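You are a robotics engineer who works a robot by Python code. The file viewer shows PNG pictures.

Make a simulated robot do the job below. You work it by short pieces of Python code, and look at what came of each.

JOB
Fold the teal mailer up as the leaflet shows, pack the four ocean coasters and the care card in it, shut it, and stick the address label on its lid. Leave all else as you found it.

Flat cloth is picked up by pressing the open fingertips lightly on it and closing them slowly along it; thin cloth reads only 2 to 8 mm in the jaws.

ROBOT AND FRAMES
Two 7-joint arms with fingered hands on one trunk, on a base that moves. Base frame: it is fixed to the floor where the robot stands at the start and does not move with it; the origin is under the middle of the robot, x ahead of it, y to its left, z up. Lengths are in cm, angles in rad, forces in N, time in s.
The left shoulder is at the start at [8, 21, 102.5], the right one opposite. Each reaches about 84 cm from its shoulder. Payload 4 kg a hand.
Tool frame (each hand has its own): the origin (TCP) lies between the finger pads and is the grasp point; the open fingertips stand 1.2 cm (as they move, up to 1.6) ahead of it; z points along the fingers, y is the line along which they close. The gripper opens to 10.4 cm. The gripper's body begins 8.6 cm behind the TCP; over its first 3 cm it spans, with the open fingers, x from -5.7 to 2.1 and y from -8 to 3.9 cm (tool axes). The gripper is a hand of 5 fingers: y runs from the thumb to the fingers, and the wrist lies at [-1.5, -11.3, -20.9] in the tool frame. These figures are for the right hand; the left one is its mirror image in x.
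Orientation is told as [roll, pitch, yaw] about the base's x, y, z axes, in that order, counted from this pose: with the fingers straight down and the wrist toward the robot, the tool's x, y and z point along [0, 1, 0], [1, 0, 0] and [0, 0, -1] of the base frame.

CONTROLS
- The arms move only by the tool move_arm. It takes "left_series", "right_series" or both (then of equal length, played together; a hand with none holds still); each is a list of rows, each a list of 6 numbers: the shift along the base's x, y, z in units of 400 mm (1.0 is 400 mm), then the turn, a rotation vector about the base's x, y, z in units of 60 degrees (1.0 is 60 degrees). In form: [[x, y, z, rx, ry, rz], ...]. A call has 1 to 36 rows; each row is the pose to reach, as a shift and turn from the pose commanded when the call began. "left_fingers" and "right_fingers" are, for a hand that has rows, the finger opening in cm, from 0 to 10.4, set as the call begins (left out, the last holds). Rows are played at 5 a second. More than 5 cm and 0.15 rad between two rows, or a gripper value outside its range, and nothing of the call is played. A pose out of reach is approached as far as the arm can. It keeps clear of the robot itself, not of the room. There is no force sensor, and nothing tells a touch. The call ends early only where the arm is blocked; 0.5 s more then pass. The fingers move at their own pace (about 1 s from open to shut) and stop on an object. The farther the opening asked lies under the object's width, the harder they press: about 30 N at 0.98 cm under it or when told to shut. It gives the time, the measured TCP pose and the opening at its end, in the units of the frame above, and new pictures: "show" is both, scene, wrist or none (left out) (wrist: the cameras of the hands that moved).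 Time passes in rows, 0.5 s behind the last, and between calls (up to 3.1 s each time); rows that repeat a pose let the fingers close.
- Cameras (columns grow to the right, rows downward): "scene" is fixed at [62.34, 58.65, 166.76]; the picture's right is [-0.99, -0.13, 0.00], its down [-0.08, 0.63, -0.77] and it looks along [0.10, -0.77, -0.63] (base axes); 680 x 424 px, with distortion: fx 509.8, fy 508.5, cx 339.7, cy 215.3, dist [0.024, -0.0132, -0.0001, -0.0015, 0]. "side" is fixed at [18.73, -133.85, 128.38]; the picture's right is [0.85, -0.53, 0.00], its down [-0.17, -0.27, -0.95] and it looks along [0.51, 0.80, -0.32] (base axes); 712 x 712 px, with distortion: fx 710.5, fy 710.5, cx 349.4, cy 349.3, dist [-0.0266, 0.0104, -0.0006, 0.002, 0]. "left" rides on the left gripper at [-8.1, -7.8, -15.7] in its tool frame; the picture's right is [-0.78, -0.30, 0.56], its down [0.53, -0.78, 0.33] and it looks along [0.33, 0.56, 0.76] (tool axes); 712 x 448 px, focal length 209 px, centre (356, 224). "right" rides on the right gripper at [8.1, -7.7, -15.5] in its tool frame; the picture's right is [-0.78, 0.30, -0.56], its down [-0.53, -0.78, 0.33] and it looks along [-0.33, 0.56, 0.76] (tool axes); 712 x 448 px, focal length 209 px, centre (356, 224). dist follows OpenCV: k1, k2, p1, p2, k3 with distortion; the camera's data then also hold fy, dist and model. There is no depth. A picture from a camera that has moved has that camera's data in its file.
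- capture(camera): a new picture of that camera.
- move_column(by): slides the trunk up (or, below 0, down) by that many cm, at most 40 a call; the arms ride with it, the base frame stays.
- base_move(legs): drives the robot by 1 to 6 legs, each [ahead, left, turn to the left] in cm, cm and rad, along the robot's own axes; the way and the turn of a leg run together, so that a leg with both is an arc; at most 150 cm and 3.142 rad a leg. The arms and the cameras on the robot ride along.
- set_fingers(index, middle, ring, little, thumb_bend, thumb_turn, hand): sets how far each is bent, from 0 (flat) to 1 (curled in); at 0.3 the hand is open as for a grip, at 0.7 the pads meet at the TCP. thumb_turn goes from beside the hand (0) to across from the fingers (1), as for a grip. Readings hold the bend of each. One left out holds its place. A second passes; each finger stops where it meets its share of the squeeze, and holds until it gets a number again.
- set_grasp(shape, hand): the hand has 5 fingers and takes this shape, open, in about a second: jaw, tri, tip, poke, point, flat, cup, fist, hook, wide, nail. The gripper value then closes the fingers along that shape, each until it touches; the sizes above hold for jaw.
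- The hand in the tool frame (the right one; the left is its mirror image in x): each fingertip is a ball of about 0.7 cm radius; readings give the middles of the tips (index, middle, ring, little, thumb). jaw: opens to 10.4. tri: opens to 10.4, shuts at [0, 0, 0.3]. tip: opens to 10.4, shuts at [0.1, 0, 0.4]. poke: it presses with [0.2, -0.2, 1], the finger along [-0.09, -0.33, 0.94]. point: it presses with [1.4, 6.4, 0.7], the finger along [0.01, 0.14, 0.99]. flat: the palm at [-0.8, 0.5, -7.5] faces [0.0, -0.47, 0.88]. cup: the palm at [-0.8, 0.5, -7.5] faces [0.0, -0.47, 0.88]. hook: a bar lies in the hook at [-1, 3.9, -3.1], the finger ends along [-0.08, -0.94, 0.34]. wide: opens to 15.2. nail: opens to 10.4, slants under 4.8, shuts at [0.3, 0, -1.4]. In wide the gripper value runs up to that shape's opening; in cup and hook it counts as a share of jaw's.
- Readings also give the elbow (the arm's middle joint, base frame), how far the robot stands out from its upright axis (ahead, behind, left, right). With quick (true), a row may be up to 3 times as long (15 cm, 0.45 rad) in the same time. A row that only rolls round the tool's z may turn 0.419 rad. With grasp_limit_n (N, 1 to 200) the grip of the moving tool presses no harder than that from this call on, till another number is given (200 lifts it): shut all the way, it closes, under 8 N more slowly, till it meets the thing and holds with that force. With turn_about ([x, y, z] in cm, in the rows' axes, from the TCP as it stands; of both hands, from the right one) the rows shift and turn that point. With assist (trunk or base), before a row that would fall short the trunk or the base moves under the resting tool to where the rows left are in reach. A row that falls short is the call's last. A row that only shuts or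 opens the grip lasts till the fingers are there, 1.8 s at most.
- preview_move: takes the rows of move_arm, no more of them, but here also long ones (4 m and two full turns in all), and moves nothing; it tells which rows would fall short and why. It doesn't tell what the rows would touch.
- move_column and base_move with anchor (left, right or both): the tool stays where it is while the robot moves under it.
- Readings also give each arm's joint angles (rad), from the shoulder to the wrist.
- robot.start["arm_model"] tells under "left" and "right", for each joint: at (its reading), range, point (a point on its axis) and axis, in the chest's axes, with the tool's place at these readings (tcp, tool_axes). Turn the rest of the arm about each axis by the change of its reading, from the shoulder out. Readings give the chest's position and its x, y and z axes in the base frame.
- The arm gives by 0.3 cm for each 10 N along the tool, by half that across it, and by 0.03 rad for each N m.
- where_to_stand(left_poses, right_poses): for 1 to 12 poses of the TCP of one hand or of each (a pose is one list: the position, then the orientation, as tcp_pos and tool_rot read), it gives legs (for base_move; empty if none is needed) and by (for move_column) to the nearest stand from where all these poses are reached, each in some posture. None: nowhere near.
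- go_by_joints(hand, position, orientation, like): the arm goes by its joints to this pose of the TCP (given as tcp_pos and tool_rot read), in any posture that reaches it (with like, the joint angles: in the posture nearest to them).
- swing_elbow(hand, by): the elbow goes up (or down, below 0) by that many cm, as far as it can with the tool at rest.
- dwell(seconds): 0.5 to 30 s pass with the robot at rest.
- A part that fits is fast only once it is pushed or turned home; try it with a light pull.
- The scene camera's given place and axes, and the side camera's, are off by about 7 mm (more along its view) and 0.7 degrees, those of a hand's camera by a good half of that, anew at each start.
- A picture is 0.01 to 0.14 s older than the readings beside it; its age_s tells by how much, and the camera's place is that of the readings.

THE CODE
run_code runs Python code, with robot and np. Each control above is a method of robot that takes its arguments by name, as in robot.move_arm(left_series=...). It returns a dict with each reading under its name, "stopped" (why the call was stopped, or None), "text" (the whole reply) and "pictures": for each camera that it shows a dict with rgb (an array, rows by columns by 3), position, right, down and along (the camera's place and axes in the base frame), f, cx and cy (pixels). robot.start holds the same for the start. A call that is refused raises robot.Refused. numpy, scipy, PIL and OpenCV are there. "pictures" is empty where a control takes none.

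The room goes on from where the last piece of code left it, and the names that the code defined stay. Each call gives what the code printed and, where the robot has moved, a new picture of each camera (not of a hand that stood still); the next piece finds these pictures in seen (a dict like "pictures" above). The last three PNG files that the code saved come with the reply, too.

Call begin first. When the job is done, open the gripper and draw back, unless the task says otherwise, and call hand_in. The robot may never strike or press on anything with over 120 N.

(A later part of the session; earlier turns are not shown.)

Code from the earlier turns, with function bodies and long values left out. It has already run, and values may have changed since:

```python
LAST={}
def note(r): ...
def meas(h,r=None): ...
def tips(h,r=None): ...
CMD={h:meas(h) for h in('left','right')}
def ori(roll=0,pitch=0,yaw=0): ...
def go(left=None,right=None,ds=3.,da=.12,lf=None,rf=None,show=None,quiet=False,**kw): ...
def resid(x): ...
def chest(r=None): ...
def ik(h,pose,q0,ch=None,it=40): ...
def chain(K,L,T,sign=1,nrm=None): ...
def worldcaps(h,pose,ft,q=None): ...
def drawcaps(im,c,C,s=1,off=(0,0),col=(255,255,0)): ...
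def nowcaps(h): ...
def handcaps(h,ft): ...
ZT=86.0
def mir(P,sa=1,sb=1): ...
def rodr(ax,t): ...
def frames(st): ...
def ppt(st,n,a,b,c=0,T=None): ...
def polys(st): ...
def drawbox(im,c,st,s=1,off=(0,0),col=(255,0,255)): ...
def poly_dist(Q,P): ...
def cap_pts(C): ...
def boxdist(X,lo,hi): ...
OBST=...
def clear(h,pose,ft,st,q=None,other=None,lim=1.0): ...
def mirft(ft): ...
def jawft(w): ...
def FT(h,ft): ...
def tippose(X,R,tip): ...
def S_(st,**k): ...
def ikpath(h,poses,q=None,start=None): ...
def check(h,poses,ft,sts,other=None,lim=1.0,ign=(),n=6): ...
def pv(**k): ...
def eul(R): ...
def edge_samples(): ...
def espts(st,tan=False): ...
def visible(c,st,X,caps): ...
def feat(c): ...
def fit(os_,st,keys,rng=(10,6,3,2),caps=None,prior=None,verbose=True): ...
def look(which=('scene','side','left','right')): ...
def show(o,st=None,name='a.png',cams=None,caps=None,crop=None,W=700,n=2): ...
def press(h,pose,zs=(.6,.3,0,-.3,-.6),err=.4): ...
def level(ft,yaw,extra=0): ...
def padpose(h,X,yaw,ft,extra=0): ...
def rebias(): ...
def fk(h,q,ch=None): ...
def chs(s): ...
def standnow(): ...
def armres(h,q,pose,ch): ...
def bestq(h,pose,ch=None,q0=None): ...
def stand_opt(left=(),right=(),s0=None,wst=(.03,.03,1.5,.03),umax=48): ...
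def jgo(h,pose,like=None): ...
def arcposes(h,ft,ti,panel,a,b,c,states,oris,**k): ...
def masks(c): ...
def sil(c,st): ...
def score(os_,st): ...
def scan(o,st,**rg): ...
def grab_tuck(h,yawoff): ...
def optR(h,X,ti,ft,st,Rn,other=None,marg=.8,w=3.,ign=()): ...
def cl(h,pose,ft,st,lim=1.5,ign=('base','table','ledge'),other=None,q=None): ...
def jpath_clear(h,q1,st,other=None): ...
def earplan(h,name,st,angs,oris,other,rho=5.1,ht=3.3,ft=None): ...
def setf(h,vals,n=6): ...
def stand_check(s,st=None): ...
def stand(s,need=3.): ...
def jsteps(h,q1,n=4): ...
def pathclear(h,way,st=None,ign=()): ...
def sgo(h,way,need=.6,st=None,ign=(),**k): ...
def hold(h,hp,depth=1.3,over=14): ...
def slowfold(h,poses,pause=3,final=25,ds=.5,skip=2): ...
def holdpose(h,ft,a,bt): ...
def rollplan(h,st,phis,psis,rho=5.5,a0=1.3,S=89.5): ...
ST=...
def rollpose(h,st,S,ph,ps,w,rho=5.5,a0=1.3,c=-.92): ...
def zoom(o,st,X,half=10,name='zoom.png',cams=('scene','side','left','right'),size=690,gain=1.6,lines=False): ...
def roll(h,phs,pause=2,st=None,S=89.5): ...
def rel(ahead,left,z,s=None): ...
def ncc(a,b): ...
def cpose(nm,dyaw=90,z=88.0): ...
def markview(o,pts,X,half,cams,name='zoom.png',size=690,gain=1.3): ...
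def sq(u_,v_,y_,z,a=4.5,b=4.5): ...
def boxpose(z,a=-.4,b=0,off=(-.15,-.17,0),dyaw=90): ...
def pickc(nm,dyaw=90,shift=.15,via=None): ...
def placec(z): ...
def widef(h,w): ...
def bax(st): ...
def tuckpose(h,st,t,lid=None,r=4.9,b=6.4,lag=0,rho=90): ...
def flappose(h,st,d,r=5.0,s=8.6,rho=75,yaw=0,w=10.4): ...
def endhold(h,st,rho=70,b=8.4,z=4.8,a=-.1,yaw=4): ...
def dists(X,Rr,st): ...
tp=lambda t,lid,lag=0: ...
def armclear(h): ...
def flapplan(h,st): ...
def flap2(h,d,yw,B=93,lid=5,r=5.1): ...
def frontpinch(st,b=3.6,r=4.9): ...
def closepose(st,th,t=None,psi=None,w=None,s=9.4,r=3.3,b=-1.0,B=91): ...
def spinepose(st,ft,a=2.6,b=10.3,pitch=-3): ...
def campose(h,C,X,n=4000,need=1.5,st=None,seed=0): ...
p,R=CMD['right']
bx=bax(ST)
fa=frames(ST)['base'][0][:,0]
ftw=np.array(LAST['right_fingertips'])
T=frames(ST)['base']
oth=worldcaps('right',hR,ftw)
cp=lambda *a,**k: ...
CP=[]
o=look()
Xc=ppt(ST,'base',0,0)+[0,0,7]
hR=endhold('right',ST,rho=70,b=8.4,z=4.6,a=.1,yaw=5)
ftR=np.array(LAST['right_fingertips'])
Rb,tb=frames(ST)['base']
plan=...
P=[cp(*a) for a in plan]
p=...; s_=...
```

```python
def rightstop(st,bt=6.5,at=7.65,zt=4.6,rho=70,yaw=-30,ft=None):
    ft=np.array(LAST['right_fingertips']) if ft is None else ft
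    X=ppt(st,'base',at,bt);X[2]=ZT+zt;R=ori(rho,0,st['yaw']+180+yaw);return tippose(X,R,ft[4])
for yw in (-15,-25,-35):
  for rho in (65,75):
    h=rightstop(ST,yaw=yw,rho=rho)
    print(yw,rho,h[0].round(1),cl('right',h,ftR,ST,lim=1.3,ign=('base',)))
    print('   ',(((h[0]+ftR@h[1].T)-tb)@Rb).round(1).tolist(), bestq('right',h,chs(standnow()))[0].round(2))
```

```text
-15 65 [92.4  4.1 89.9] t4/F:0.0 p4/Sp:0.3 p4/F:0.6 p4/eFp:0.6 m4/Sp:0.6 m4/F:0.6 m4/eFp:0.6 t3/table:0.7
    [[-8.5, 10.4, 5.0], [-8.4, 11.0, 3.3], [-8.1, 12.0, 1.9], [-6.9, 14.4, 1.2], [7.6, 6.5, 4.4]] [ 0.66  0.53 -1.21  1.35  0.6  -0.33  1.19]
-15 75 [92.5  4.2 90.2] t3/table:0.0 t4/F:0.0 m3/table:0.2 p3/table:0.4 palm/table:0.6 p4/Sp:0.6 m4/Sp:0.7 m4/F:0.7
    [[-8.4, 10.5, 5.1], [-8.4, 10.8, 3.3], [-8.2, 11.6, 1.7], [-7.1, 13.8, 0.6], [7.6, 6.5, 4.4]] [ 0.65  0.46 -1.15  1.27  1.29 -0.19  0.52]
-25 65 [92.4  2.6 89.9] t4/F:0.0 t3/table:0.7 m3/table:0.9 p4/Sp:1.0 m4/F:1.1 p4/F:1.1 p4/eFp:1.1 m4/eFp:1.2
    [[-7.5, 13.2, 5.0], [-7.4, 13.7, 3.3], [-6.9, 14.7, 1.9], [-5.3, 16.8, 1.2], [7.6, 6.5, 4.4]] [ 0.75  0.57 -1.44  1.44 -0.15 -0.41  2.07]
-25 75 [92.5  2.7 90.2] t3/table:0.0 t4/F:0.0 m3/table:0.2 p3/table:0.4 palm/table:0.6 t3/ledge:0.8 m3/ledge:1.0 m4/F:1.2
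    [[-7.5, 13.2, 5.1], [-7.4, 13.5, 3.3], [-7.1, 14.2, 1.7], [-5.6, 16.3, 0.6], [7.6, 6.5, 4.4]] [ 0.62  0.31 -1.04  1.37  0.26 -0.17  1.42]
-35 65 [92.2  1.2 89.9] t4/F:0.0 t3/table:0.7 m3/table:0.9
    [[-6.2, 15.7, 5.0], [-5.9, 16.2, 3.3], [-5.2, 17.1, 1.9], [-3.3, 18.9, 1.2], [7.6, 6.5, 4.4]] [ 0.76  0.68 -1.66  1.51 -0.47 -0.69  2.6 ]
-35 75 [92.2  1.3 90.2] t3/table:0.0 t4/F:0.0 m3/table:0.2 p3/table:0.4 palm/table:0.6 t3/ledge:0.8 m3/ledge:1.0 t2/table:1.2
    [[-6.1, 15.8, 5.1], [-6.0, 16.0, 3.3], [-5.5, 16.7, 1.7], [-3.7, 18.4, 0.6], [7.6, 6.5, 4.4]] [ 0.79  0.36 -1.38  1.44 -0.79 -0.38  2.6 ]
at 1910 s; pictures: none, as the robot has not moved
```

```python
hR=rightstop(ST,yaw=-20,rho=60,at=7.75,bt=6.5,zt=4.5)
print(cl('right',hR,ftR,ST,lim=1.5,ign=('base',)))
cp=lambda *a,**k: closepose(ST,*a,**{**dict(b=1.0,s=10.8,r=4.0),**k})
plan=[(-11,None,16,9.6),(0,None,16,9.6),(8,None,16,9.6),(15,95),(30,97),(45,102),(54,107),(60,107),(66,104),(75,90,-30,9),(90,88,-20,9)]
P=[cp(*a) for a in plan]
s,qs=stand_opt(left=[P[i][0] for i in (0,3,5,8,10)],right=[hR])
oth=worldcaps('right',hR,ftR,qs[-1])
for a,(p,s_,psi,w) in zip(plan,P):
    c=[x for x in clear('left',p,FT('left',jawft(w)),s_,None,oth,8) if x[2]=='other'][:2]
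    c2=[x for x in clear('right',hR,ftR,s_,None,None,3) if x[2] in('lid','dp','tuck')][:2]
    print(a,c,c2)
```

```text
t4/F:0.1 p4/Sp:0.6 p4/F:0.8 p4/eFp:0.8 p4/Pp:0.9 t3/table:0.9 m4/Sp:0.9 m4/F:0.9
stand 31.7 -9.3 8.7 125.1 cost 1.1
  left [ 0.2   1.48 -1.18  0.82  1.03 -1.48  0.57] 0.2
  left [ 0.3   1.43 -1.21  1.04  1.   -1.49  0.69] 0.1
  left [ 0.63  1.02 -1.46  1.78  0.14 -1.29  1.13] 0.1
  left [ 0.78  0.92 -1.96  1.79 -0.61 -1.21  1.68] 0.2
  left [ 0.78  0.92 -1.81  1.86 -0.08 -1.25  1.36] 0.2
  right [ 0.47  0.61 -1.25  1.23  0.22 -0.33  1.62] 0.2
(-11, None, 16, 9.6) [] [(2.83, 't0', 'lid')]
(0, None, 16, 9.6) [] [(2.83, 't0', 'lid')]
(8, None, 16, 9.6) [] [(2.83, 't0', 'lid')]
(15, 95) [] [(2.83, 't0', 'lid')]
(30, 97) [] [(2.83, 't0', 'lid')]
(45, 102) [(6.29, 'cam', 'other')] [(2.83, 't0', 'lid')]
(54, 107) [(6.2, 'cam', 'other'), (7.46, 't4', 'other')] [(2.83, 't0', 'lid'), (2.87, 'p4', 'dp')]
(60, 107) [(6.4, 't4', 'other'), (6.99, 'm4', 'other')] [(2.23, 't4', 'tuck'), (2.31, 'm4', 'tuck')]
(66, 104) [(5.49, 't4', 'other'), (6.0, 'm4', 'other')] [(1.11, 't4', 'tuck'), (1.56, 'm4', 'tuck')]
(75, 90, -30, 9) [(6.02, 't4', 'other'), (7.17, 'm4', 'other')] [(-0.75, 't4', 'tuck'), (0.43, 'm4', 'tuck')]
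(90, 88, -20, 9) [(5.56, 't0', 'other'), (6.15, 'm0', 'other')] [(0.33, 't4', 'tuck'), (1.28, 'm4', 'tuck')]
at 1910 s; pictures: none, as the robot has not moved
```

```python
stand(s)
print(standnow(),meas('right')[0],meas('left')[0])
bx=bax(ST);fa=frames(ST)['base'][0][:,0]
way=[(hR[0]+bx*9+fa*2.0+[0,0,3],hR[1]),(hR[0]+bx*4+fa*1.6+[0,0,.3],hR[1]),(hR[0]+fa*1.0,hR[1])]
print(pathclear('right',way,ST));pv(right=way)
sgo('right',way,need=.5,st=ST,quiet=False)
o=look();zoom(o,ST,ppt(ST,'base',5,5)+[0,0,5],half=12,lines=True)
```

```text
sweep (8.5, 'right', 't3', 'table')
stand now [ 32.59 -10.2 ] 8.6 124.9
[ 32.59 -10.2    0.15 124.86] [ 90.19 -15.61 100.72] [ 79.1   22.81 116.9 ]
(0.6, 't0', 'Sp', '13/13')
every row is in reach
right tcp [91.32  3.19 89.71] err [-0.07  0.07 -0.01] rot err 0.4 w 15.17 q [0.492, 0.593, -1.306, 1.302, 0.096, -0.372, 1.752]
at 1915 s; pictures: scene, right, left, side, zoom.png
```

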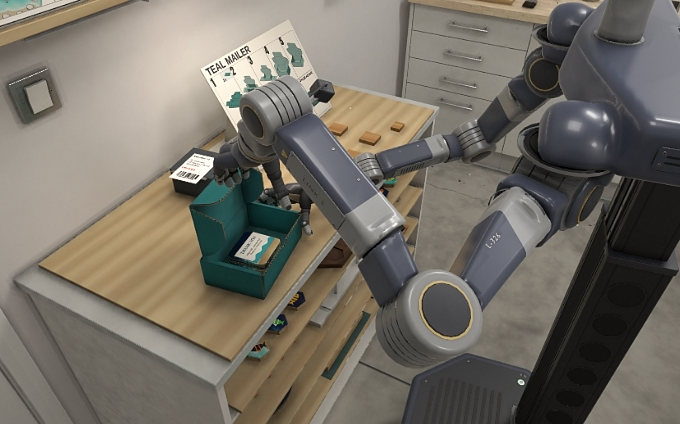

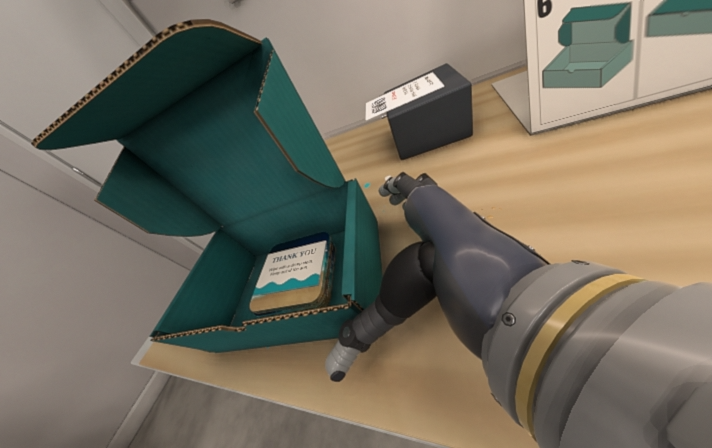

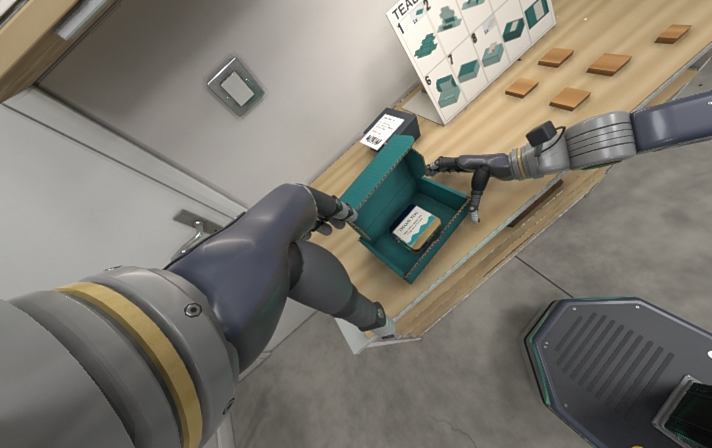

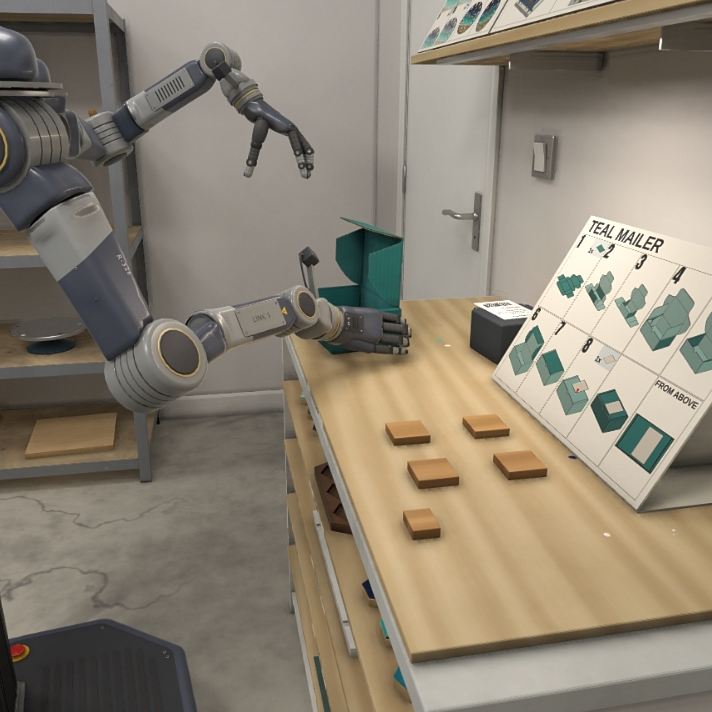

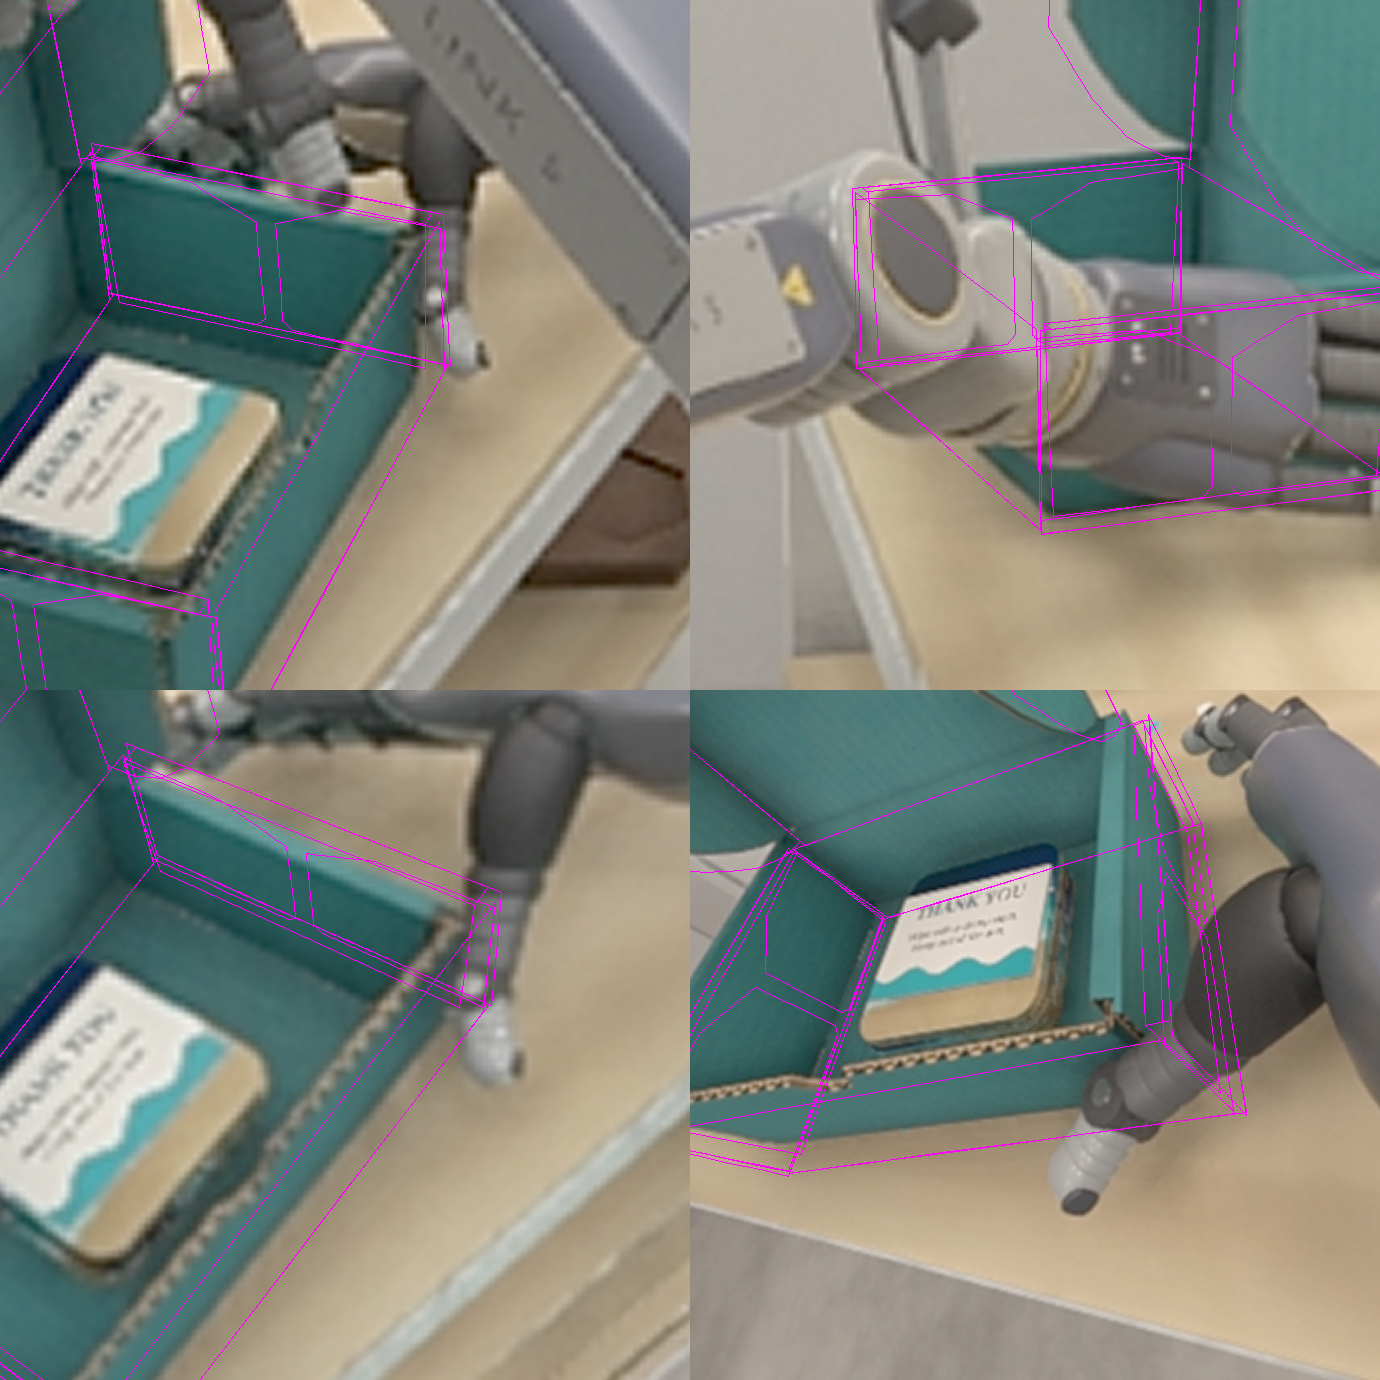

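```python
s1=scan(o,ST,u=(ST['u']-1,ST['u']+3),v=(ST['v']-1,ST['v']+3),yaw=(ST['yaw']-8,ST['yaw']+8))
s1=fit(o,s1,['u','v','yaw','lid','tuck','F','B'])
zoom(o,s1,ppt(s1,'base',5,5)+[0,0,5],half=12,lines=True)
Rb,tb=frames(s1)['base'];print(((tips('right')-tb)@Rb).round(1))
```

```text
scan {'u': 91.4, 'v': 12.5, 'yaw': -171.3}
u=91.2(0.0) v=12.5(0.0) yaw=-171.1(0.1) lid=-1.8(0.5) tuck=77.0(0.2) F=89.0(0.2) B=89.1(0.3) | med 0.46 n 1165
[[-6.1 12.8  4.9]
 [-6.  13.5  3.3]
 [-5.5 14.6  2. ]
 [-4.2 17.   1.5]
 [ 9.8  7.7  4.3]]
at 1915 s; pictures: zoom.png
```

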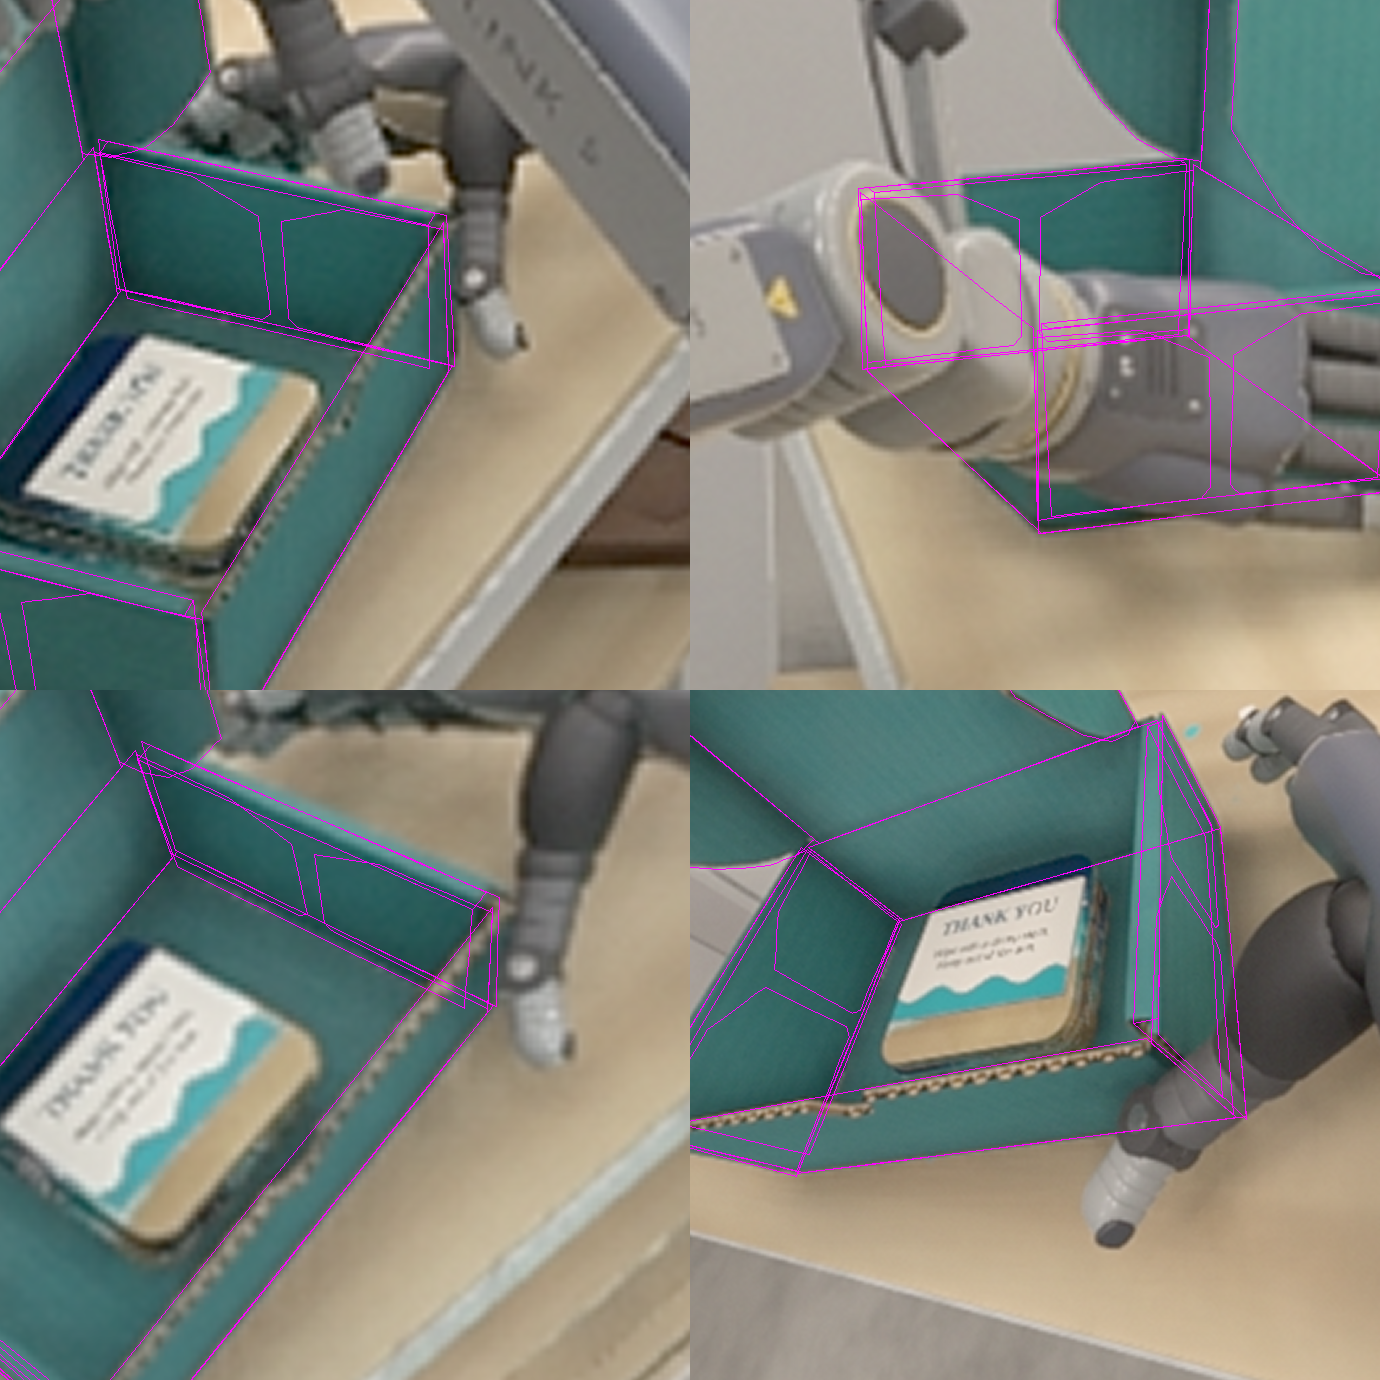

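```python
ST=s1;bx=bax(ST);fa=frames(ST)['base'][0][:,0];yb=ST['yaw']+180
p,R=CMD['right']
go(right=[(p+bx*2.5+fa*1.5+[0,0,.3],R),(p+bx*9+fa*5+[0,0,4],R),(p+bx*10+fa*12+[0,0,8],R)],ds=1.5)
r=note(robot.set_grasp(shape='poke',hand='right'));note(robot.dwell(seconds=1))
ftP=np.array(LAST['right_fingertips']);print(ftP)
def pokestop(st,bt=6.0,at=7.7,zt=3.8,pitch=-50,yaw=45,roll=0):
    X=ppt(st,'base',at,bt);X[2]=ZT+zt;R=ori(roll,pitch,st['yaw']+180+yaw);return tippose(X,R,ftP[0])
for yw in (30,45,60):
  for pt in (-45,-55):
    h=pokestop(ST,yaw=yw,pitch=pt);q=bestq('right',h,chs(standnow()))[0]
    print(yw,pt,h[0].round(1),cl('right',h,ftP,ST,lim=2.5,ign=('base',),q=q),q.round(2))
    oth=worldcaps('right',h,ftP,q)
    print('   ',[([x for x in clear('left',p_,FT('left',jawft(w)),s_,None,oth,12) if x[2]=='other']+[None])[0] for (p_,s_,psi,w) in [cp(*a) for a in plan[5:]]])
```

```text
right tcp [81.29 -8.52 97.74] err [0.2  0.1  0.02] rot err 0.3 w 15.17 q [1.354, 0.696, -1.913, 1.976, 0.295, -0.55, 1.621]
[[ 0.2   0.    0.3 ]
 [-0.82 -0.39 -4.8 ]
 [-2.54 -0.76 -5.45]
 [-3.76 -0.77 -6.1 ]
 [ 0.6  -0.31 -4.1 ]]
30 -45 [84.5  5.1 90. ] p2/F:-0.2 m2/F:-0.1 p1/F:-0.0 m1/F:0.1 m0/F:0.1 t0/F:0.1 p2/eFp:0.2 p3/Sp:0.3 [ 0.46  0.88 -1.97  1.46 -0.89 -0.76  1.97]
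    [(6.64, 't4', 'other'), (5.02, 'p4', 'other'), (4.14, 'p4', 'other'), (3.17, 'cam', 'other'), (4.5, 'cam', 'other'), (4.33, 'palm', 'other')]
30 -55 [84.5  5.1 90. ] t0/F:0.1 p2/F:0.3 m0/F:0.3 m2/F:0.4 p2/eFp:0.4 p1/F:0.5 m2/eFp:0.5 m1/F:0.6 [ 0.58  0.22 -1.34  1.35  0.98  0.27 -0.75]
    [(7.32, 't4', 'other'), (5.75, 't4', 'other'), (4.82, 'm4', 'other'), (4.1, 'm4', 'other'), (4.74, 'p4', 'other'), (4.91, 'p4', 'other')]
45 -45 [84.6  5.1 90. ] p2/F:-0.9 m2/F:-0.8 p3/Sp:-0.8 m3/Sp:-0.7 p3/Pp:-0.5 p3/F:-0.5 m3/Pp:-0.4 m3/F:-0.4 [ 0.62  0.38 -1.32  1.4   1.46 -0.16 -1.1 ]
    [(6.83, 't4', 'other'), (5.33, 't4', 'other'), (4.54, 't4', 'other'), (3.94, 'm4', 'other'), (5.41, 'cam', 'other'), (4.71, 't0', 'other')]
45 -55 [84.6  5.1 90. ] p2/F:-0.6 m2/F:-0.5 p2/eFp:-0.3 p3/Sp:-0.3 m2/eFp:-0.2 m3/Sp:-0.2 p2/Ip:-0.1 p2/Pp:-0.1 [ 0.54  0.25 -1.12  1.29  2.43 -0.33 -2.22]
    [(7.48, 't4', 'other'), (5.95, 't4', 'other'), (5.1, 'm4', 'other'), (4.42, 'm4', 'other'), (5.45, 't4', 'other'), (5.02, 't0', 'other')]
60 -45 [84.7  5.1 90. ] p3/Pp:-1.0 m3/Pp:-0.9 m2/F:-0.8 p3/Sp:-0.8 m3/Sp:-0.8 m2/eFp:-0.8 p3/eFp:-0.6 m2/Ip:-0.6 [ 0.54  0.5  -1.19  1.24  1.95 -0.5  -1.55]
    [(6.85, 't4', 'other'), (5.44, 't4', 'other'), (4.68, 't4', 'other'), (4.13, 'm4', 'other'), (5.49, 't4', 'other'), (4.49, 't0', 'other')]
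60 -55 [84.7  5.1 90. ] m2/F:-0.9 p2/Ip:-0.8 p2/Pp:-0.8 m2/eFp:-0.7 p3/Sp:-0.7 p2/F:-0.7 m2/Ip:-0.6 m3/Sp:-0.6 [ 0.52  0.46 -1.16  1.12  2.41 -0.61 -2.03]
    [(7.46, 't4', 'other'), (6.08, 't4', 'other'), (5.33, 't4', 'other'), (4.71, 'm4', 'other'), (5.57, 't4', 'other'), (5.04, 't0', 'other')]
at 1921 s; pictures: scene, right, side
```

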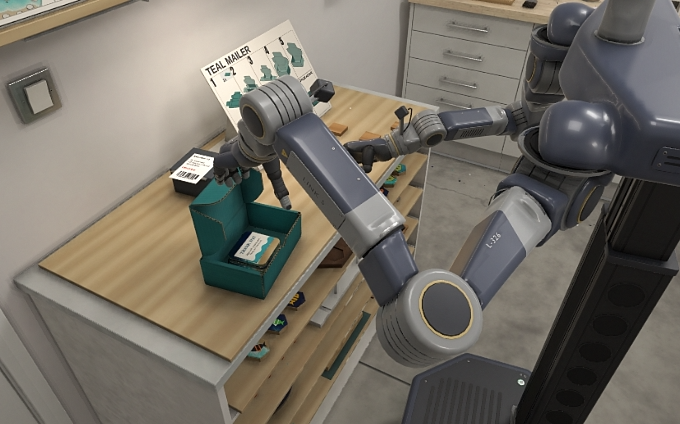

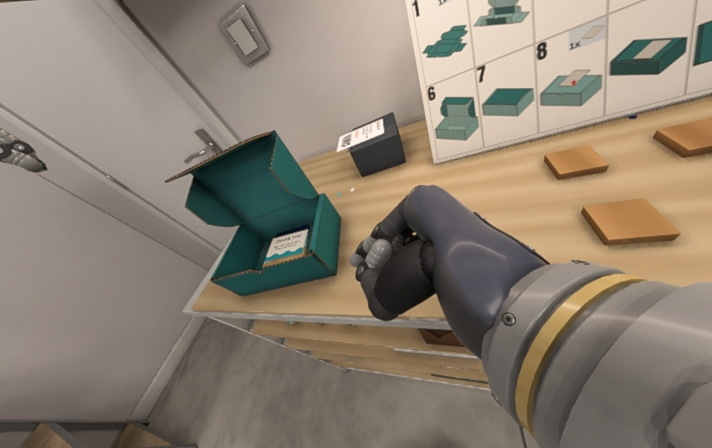

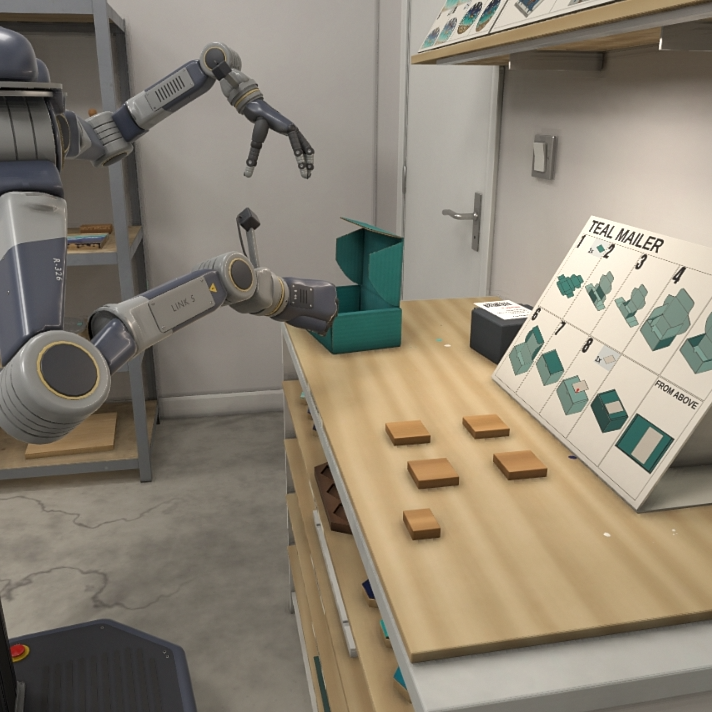

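```python
cp=lambda *a,**k: closepose(ST,*a,**{**dict(b=0.5,s=10.8,r=4.0),**k})
LP=[cp(*a) for a in plan[5:9]]
Ls=[cap_pts(worldcaps('left',p_,FT('left',jawft(w)))) for (p_,s_,psi,w) in LP]
res=[]
for ro in (-20,0,20,40):
 for yw in (0,15,30,45):
  for pt in (-50,-60,-70,-80):
    h=pokestop(ST,yaw=yw,pitch=pt,roll=ro,bt=6.3,zt=3.5)
    X,Rr,N=cap_pts(worldcaps('right',h,ftP));D=dists(X,Rr,ST)
    m=~np.isin(N,['t0','m0'])
    dbox=min(D[k][m].min() for k in('F','Sp','eFp'));dt=min(D['table'].min(),D['ledge'].min())
    do=min(((np.linalg.norm(X[:,None]-Y,axis=2)-Ry).min(1)-Rr).min() for Y,Ry,_ in Ls)
    res.append((round(min(dbox/1.3,dt/1.3,do/4.5),2),ro,pt,yw,round(dbox,1),round(dt,1),round(do,1)))
for r_ in sorted(res)[::-1][:10]:
    h=pokestop(ST,yaw=r_[3],pitch=r_[2],roll=r_[1],bt=6.3,zt=3.5);print(r_,bestq('right',h,chs(standnow()))[0].round(2))
```

```text
(np.float64(0.85), 0, -60, 15, np.float64(1.1), np.float64(1.7), np.float64(4.6)) [ 1.59 -0.15 -2.16  1.26  0.66  0.47 -0.76]
(np.float64(0.85), -20, -60, 30, np.float64(1.4), np.float64(1.5), np.float64(3.8)) [ 0.2   0.26 -1.24  1.22  1.35  0.82 -1.23]
(np.float64(0.75), 0, -70, 0, np.float64(2.0), np.float64(1.0), np.float64(4.1)) [-0.23  0.4  -1.11  0.92  1.5   1.31 -1.01]
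(np.float64(0.74), 20, -60, 0, np.float64(1.0), np.float64(1.6), np.float64(5.4)) [ 1.59 -0.14 -2.13  1.24  0.51  0.48 -0.44]
(np.float64(0.7), 0, -60, 0, np.float64(1.4), np.float64(1.9), np.float64(3.2)) [-0.13  0.37 -1.14  1.11  1.67  1.19 -1.22]
(np.float64(0.69), -20, -60, 45, np.float64(1.0), np.float64(0.9), np.float64(4.8)) [ 1.6  -0.12 -2.02  1.28 -0.28  0.38 -0.01]
(np.float64(0.65), -20, -70, 15, np.float64(2.2), np.float64(0.8), np.float64(3.6)) [-0.3   0.44 -1.11  0.87  1.55  1.38 -1.13]
(np.float64(0.6), -20, -50, 30, np.float64(0.8), np.float64(2.5), np.float64(2.7)) [ 0.23  0.27 -1.24  1.35  1.72  0.72 -1.63]
(np.float64(0.59), 0, -70, 15, np.float64(1.7), np.float64(0.8), np.float64(5.1)) [ 1.65 -0.19 -2.15  1.1   0.27  0.71 -0.43]
(np.float64(0.55), 0, -50, 0, np.float64(0.8), np.float64(2.8), np.float64(2.5)) [ 0.02  0.72 -1.71  1.26 -0.8  -1.42  1.89]
at 1921 s; pictures: none, as the robot has not moved
```

```python
hR=pokestop(ST,yaw=17,pitch=-62,roll=0,bt=6.3,zt=3.6,at=7.75)
way=[(hR[0]+fa*7+bx*3+[0,0,5],hR[1]),(hR[0]+fa*3+[0,0,.5],hR[1]),(hR[0]+fa*1.0,hR[1])]
print(pathclear('right',way,ST));pv(right=way)
sgo('right',way,need=.6,st=ST,quiet=False)
print(armclear('right'))
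o=look();s1=fit(o,ST,['u','v','yaw','lid','tuck','F','B'],rng=(4,3,2));zoom(o,s1,ppt(ST,'base',7,5)+[0,0,5],half=10,lines=['F'])
Rb,tb=frames(s1)['base'];print(((tips('right')-tb)@Rb).round(1))
```

```text
(1.2, 't0', 'F', '18/18')
every row is in reach
right tcp [83.37  4.71 89.64] err [-0.06  0.07 -0.1 ] rot err 0.2 w 0.01 q [1.471, -0.134, -2.042, 1.258, -2.62, -0.508, 2.51]
[]
u=91.3(0.0) v=12.5(0.0) yaw=-170.8(0.1) lid=-2.7(0.6) tuck=76.5(0.4) F=88.7(0.4) B=89.5(0.4) | med 0.41 n 1101
[[ 8.9  6.1  3.3]
 [13.1  8.4  5.4]
 [13.3 10.3  5.4]
 [13.5 11.6  5.7]
 [12.9  6.9  5.1]]
at 1926 s; pictures: scene, right, side, zoom.png
```

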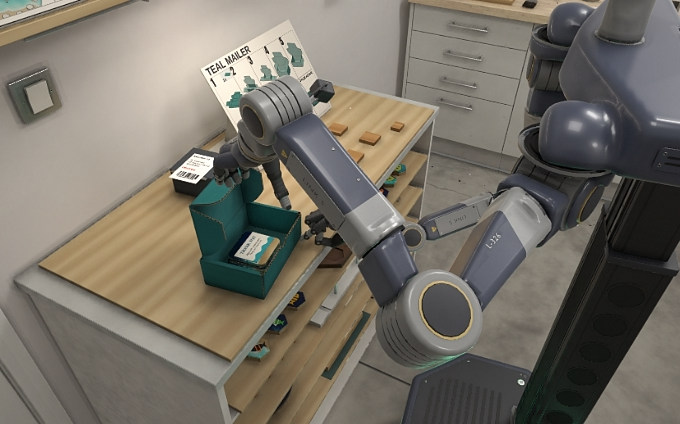

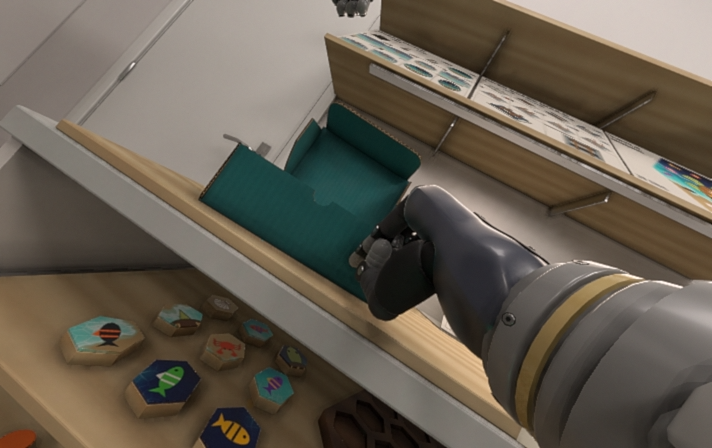

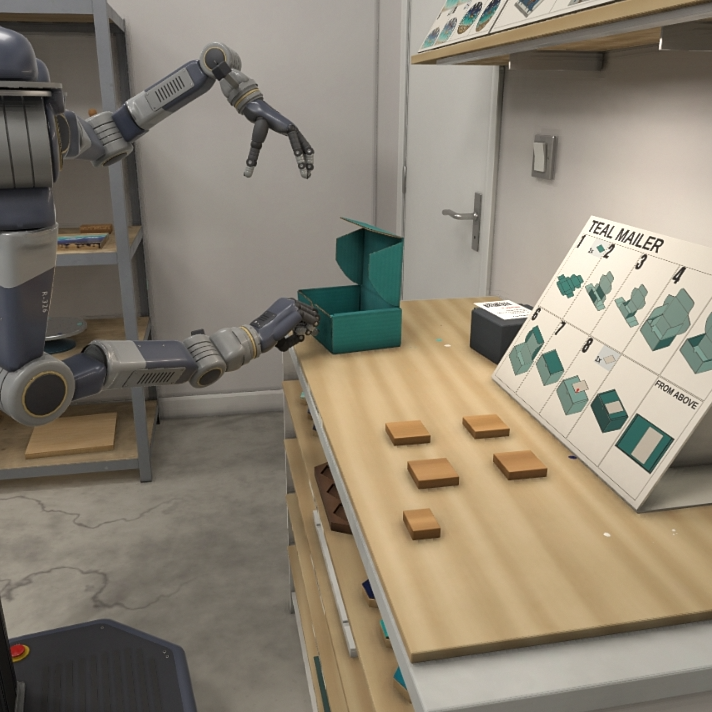

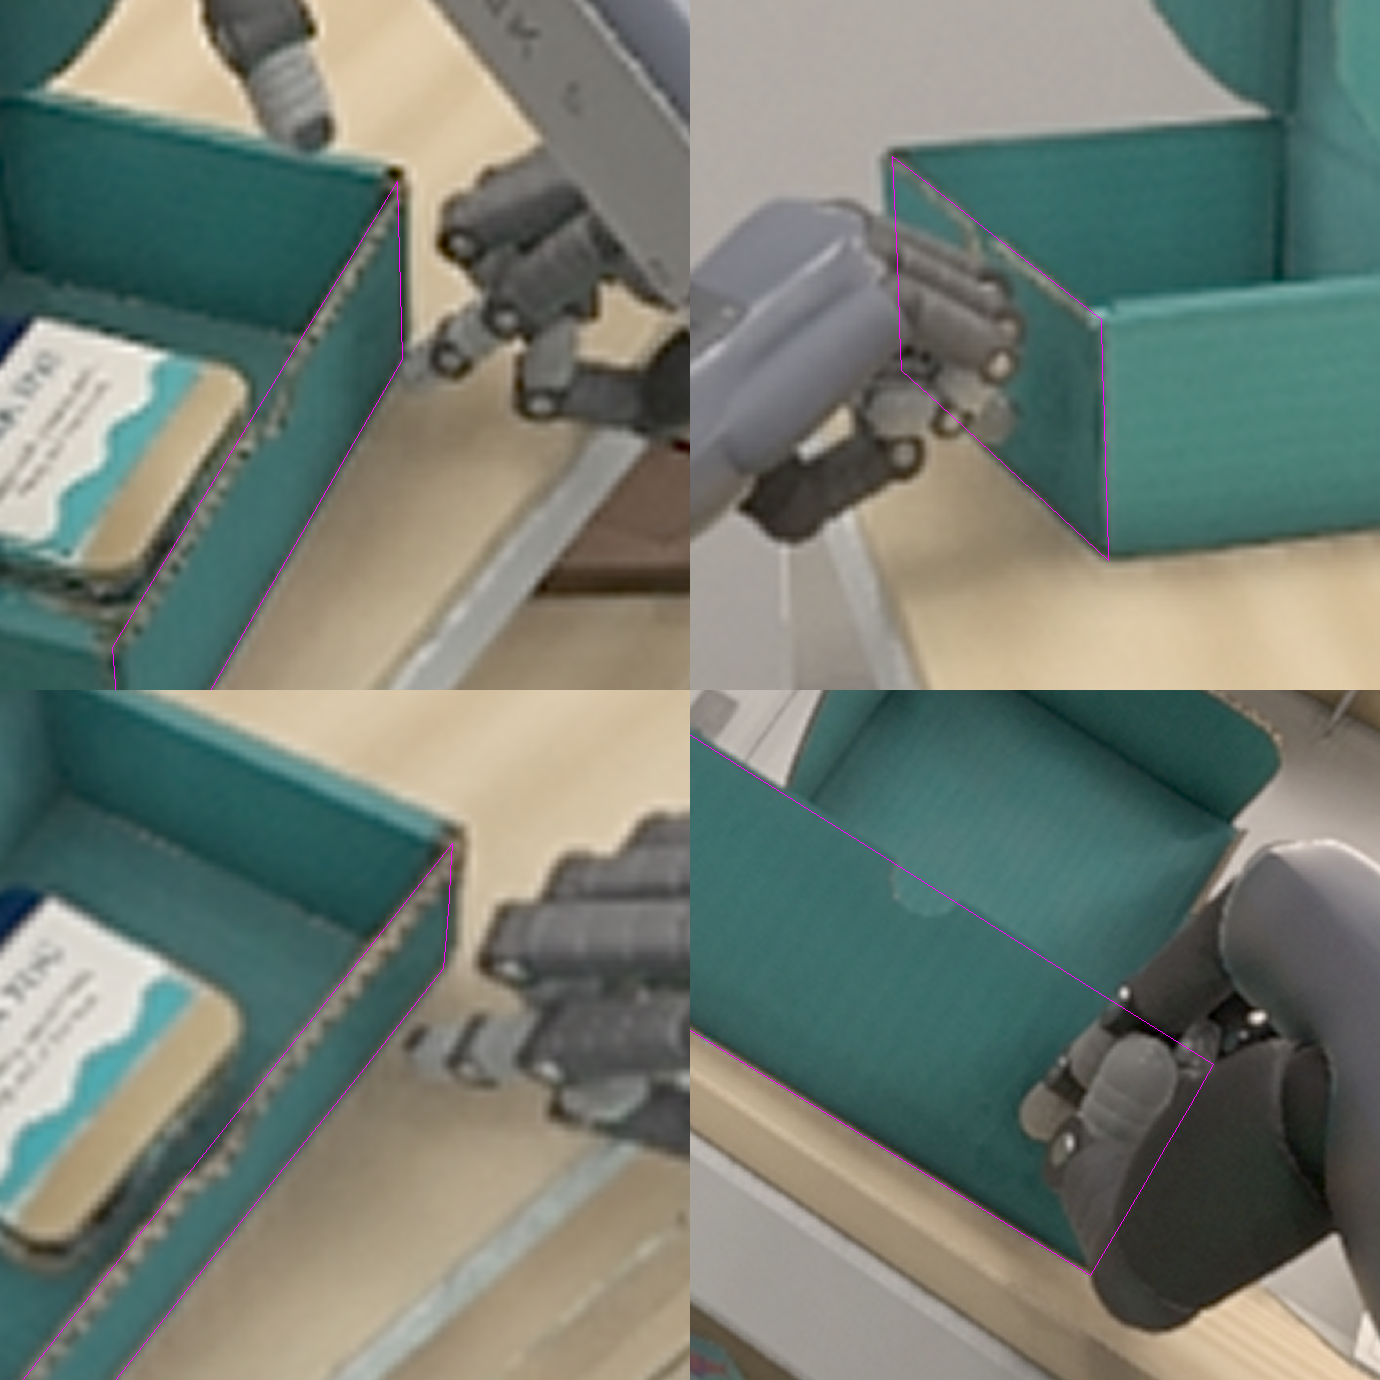

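```python
ST=s1;bx=bax(ST);fa=frames(ST)['base'][0][:,0];yb=ST['yaw']+180
hR=pokestop(ST,yaw=17,pitch=-62,roll=0,bt=6.1,zt=3.7,at=7.8)
go(right=hR,ds=.5)
p0=cp(-11,None,14,9.6)[0]
way=[(p0[0]+[0,0,9]+fa*-.5,p0[1]),(p0[0]+[0,0,3.5]+fa*-.5,p0[1]),p0]
print(pathclear('left',way,ST));pv(left=way)
sgo('left',way,need=.5,st=ST,quiet=False,ds=2)
print(armclear('left'))
o=look();s1=fit(o,ST,['u','v','yaw','lid','tuck','F','B'],rng=(4,3,2));zoom(o,s1,ppt(ST,'base',0,0)+[0,0,13],half=14,lines=False)
```

```text
right tcp [84.46  4.86 89.71] err [ 0.02 -0.05 -0.13] rot err 0.4 w 0.01 q [1.566, -0.169, -2.084, 1.234, -2.724, -0.485, 2.583]
(0.5, 'm4', 'tuck', '15/15')
every row is in reach
left tcp [ 95.74  12.67 105.43] err [0.14 0.02 0.1 ] rot err 0.2 w 9.59 q [0.314, 1.587, -1.438, 0.881, 1.278, -1.347, 0.585]
[]
u=91.5(0.0) v=12.4(0.0) yaw=-170.2(0.1) lid=-1.2(0.6) tuck=76.8(0.5) F=87.5(0.3) B=89.1(0.4) | med 0.45 n 1044
at 1931 s; pictures: scene, right, left, side, zoom.png
```

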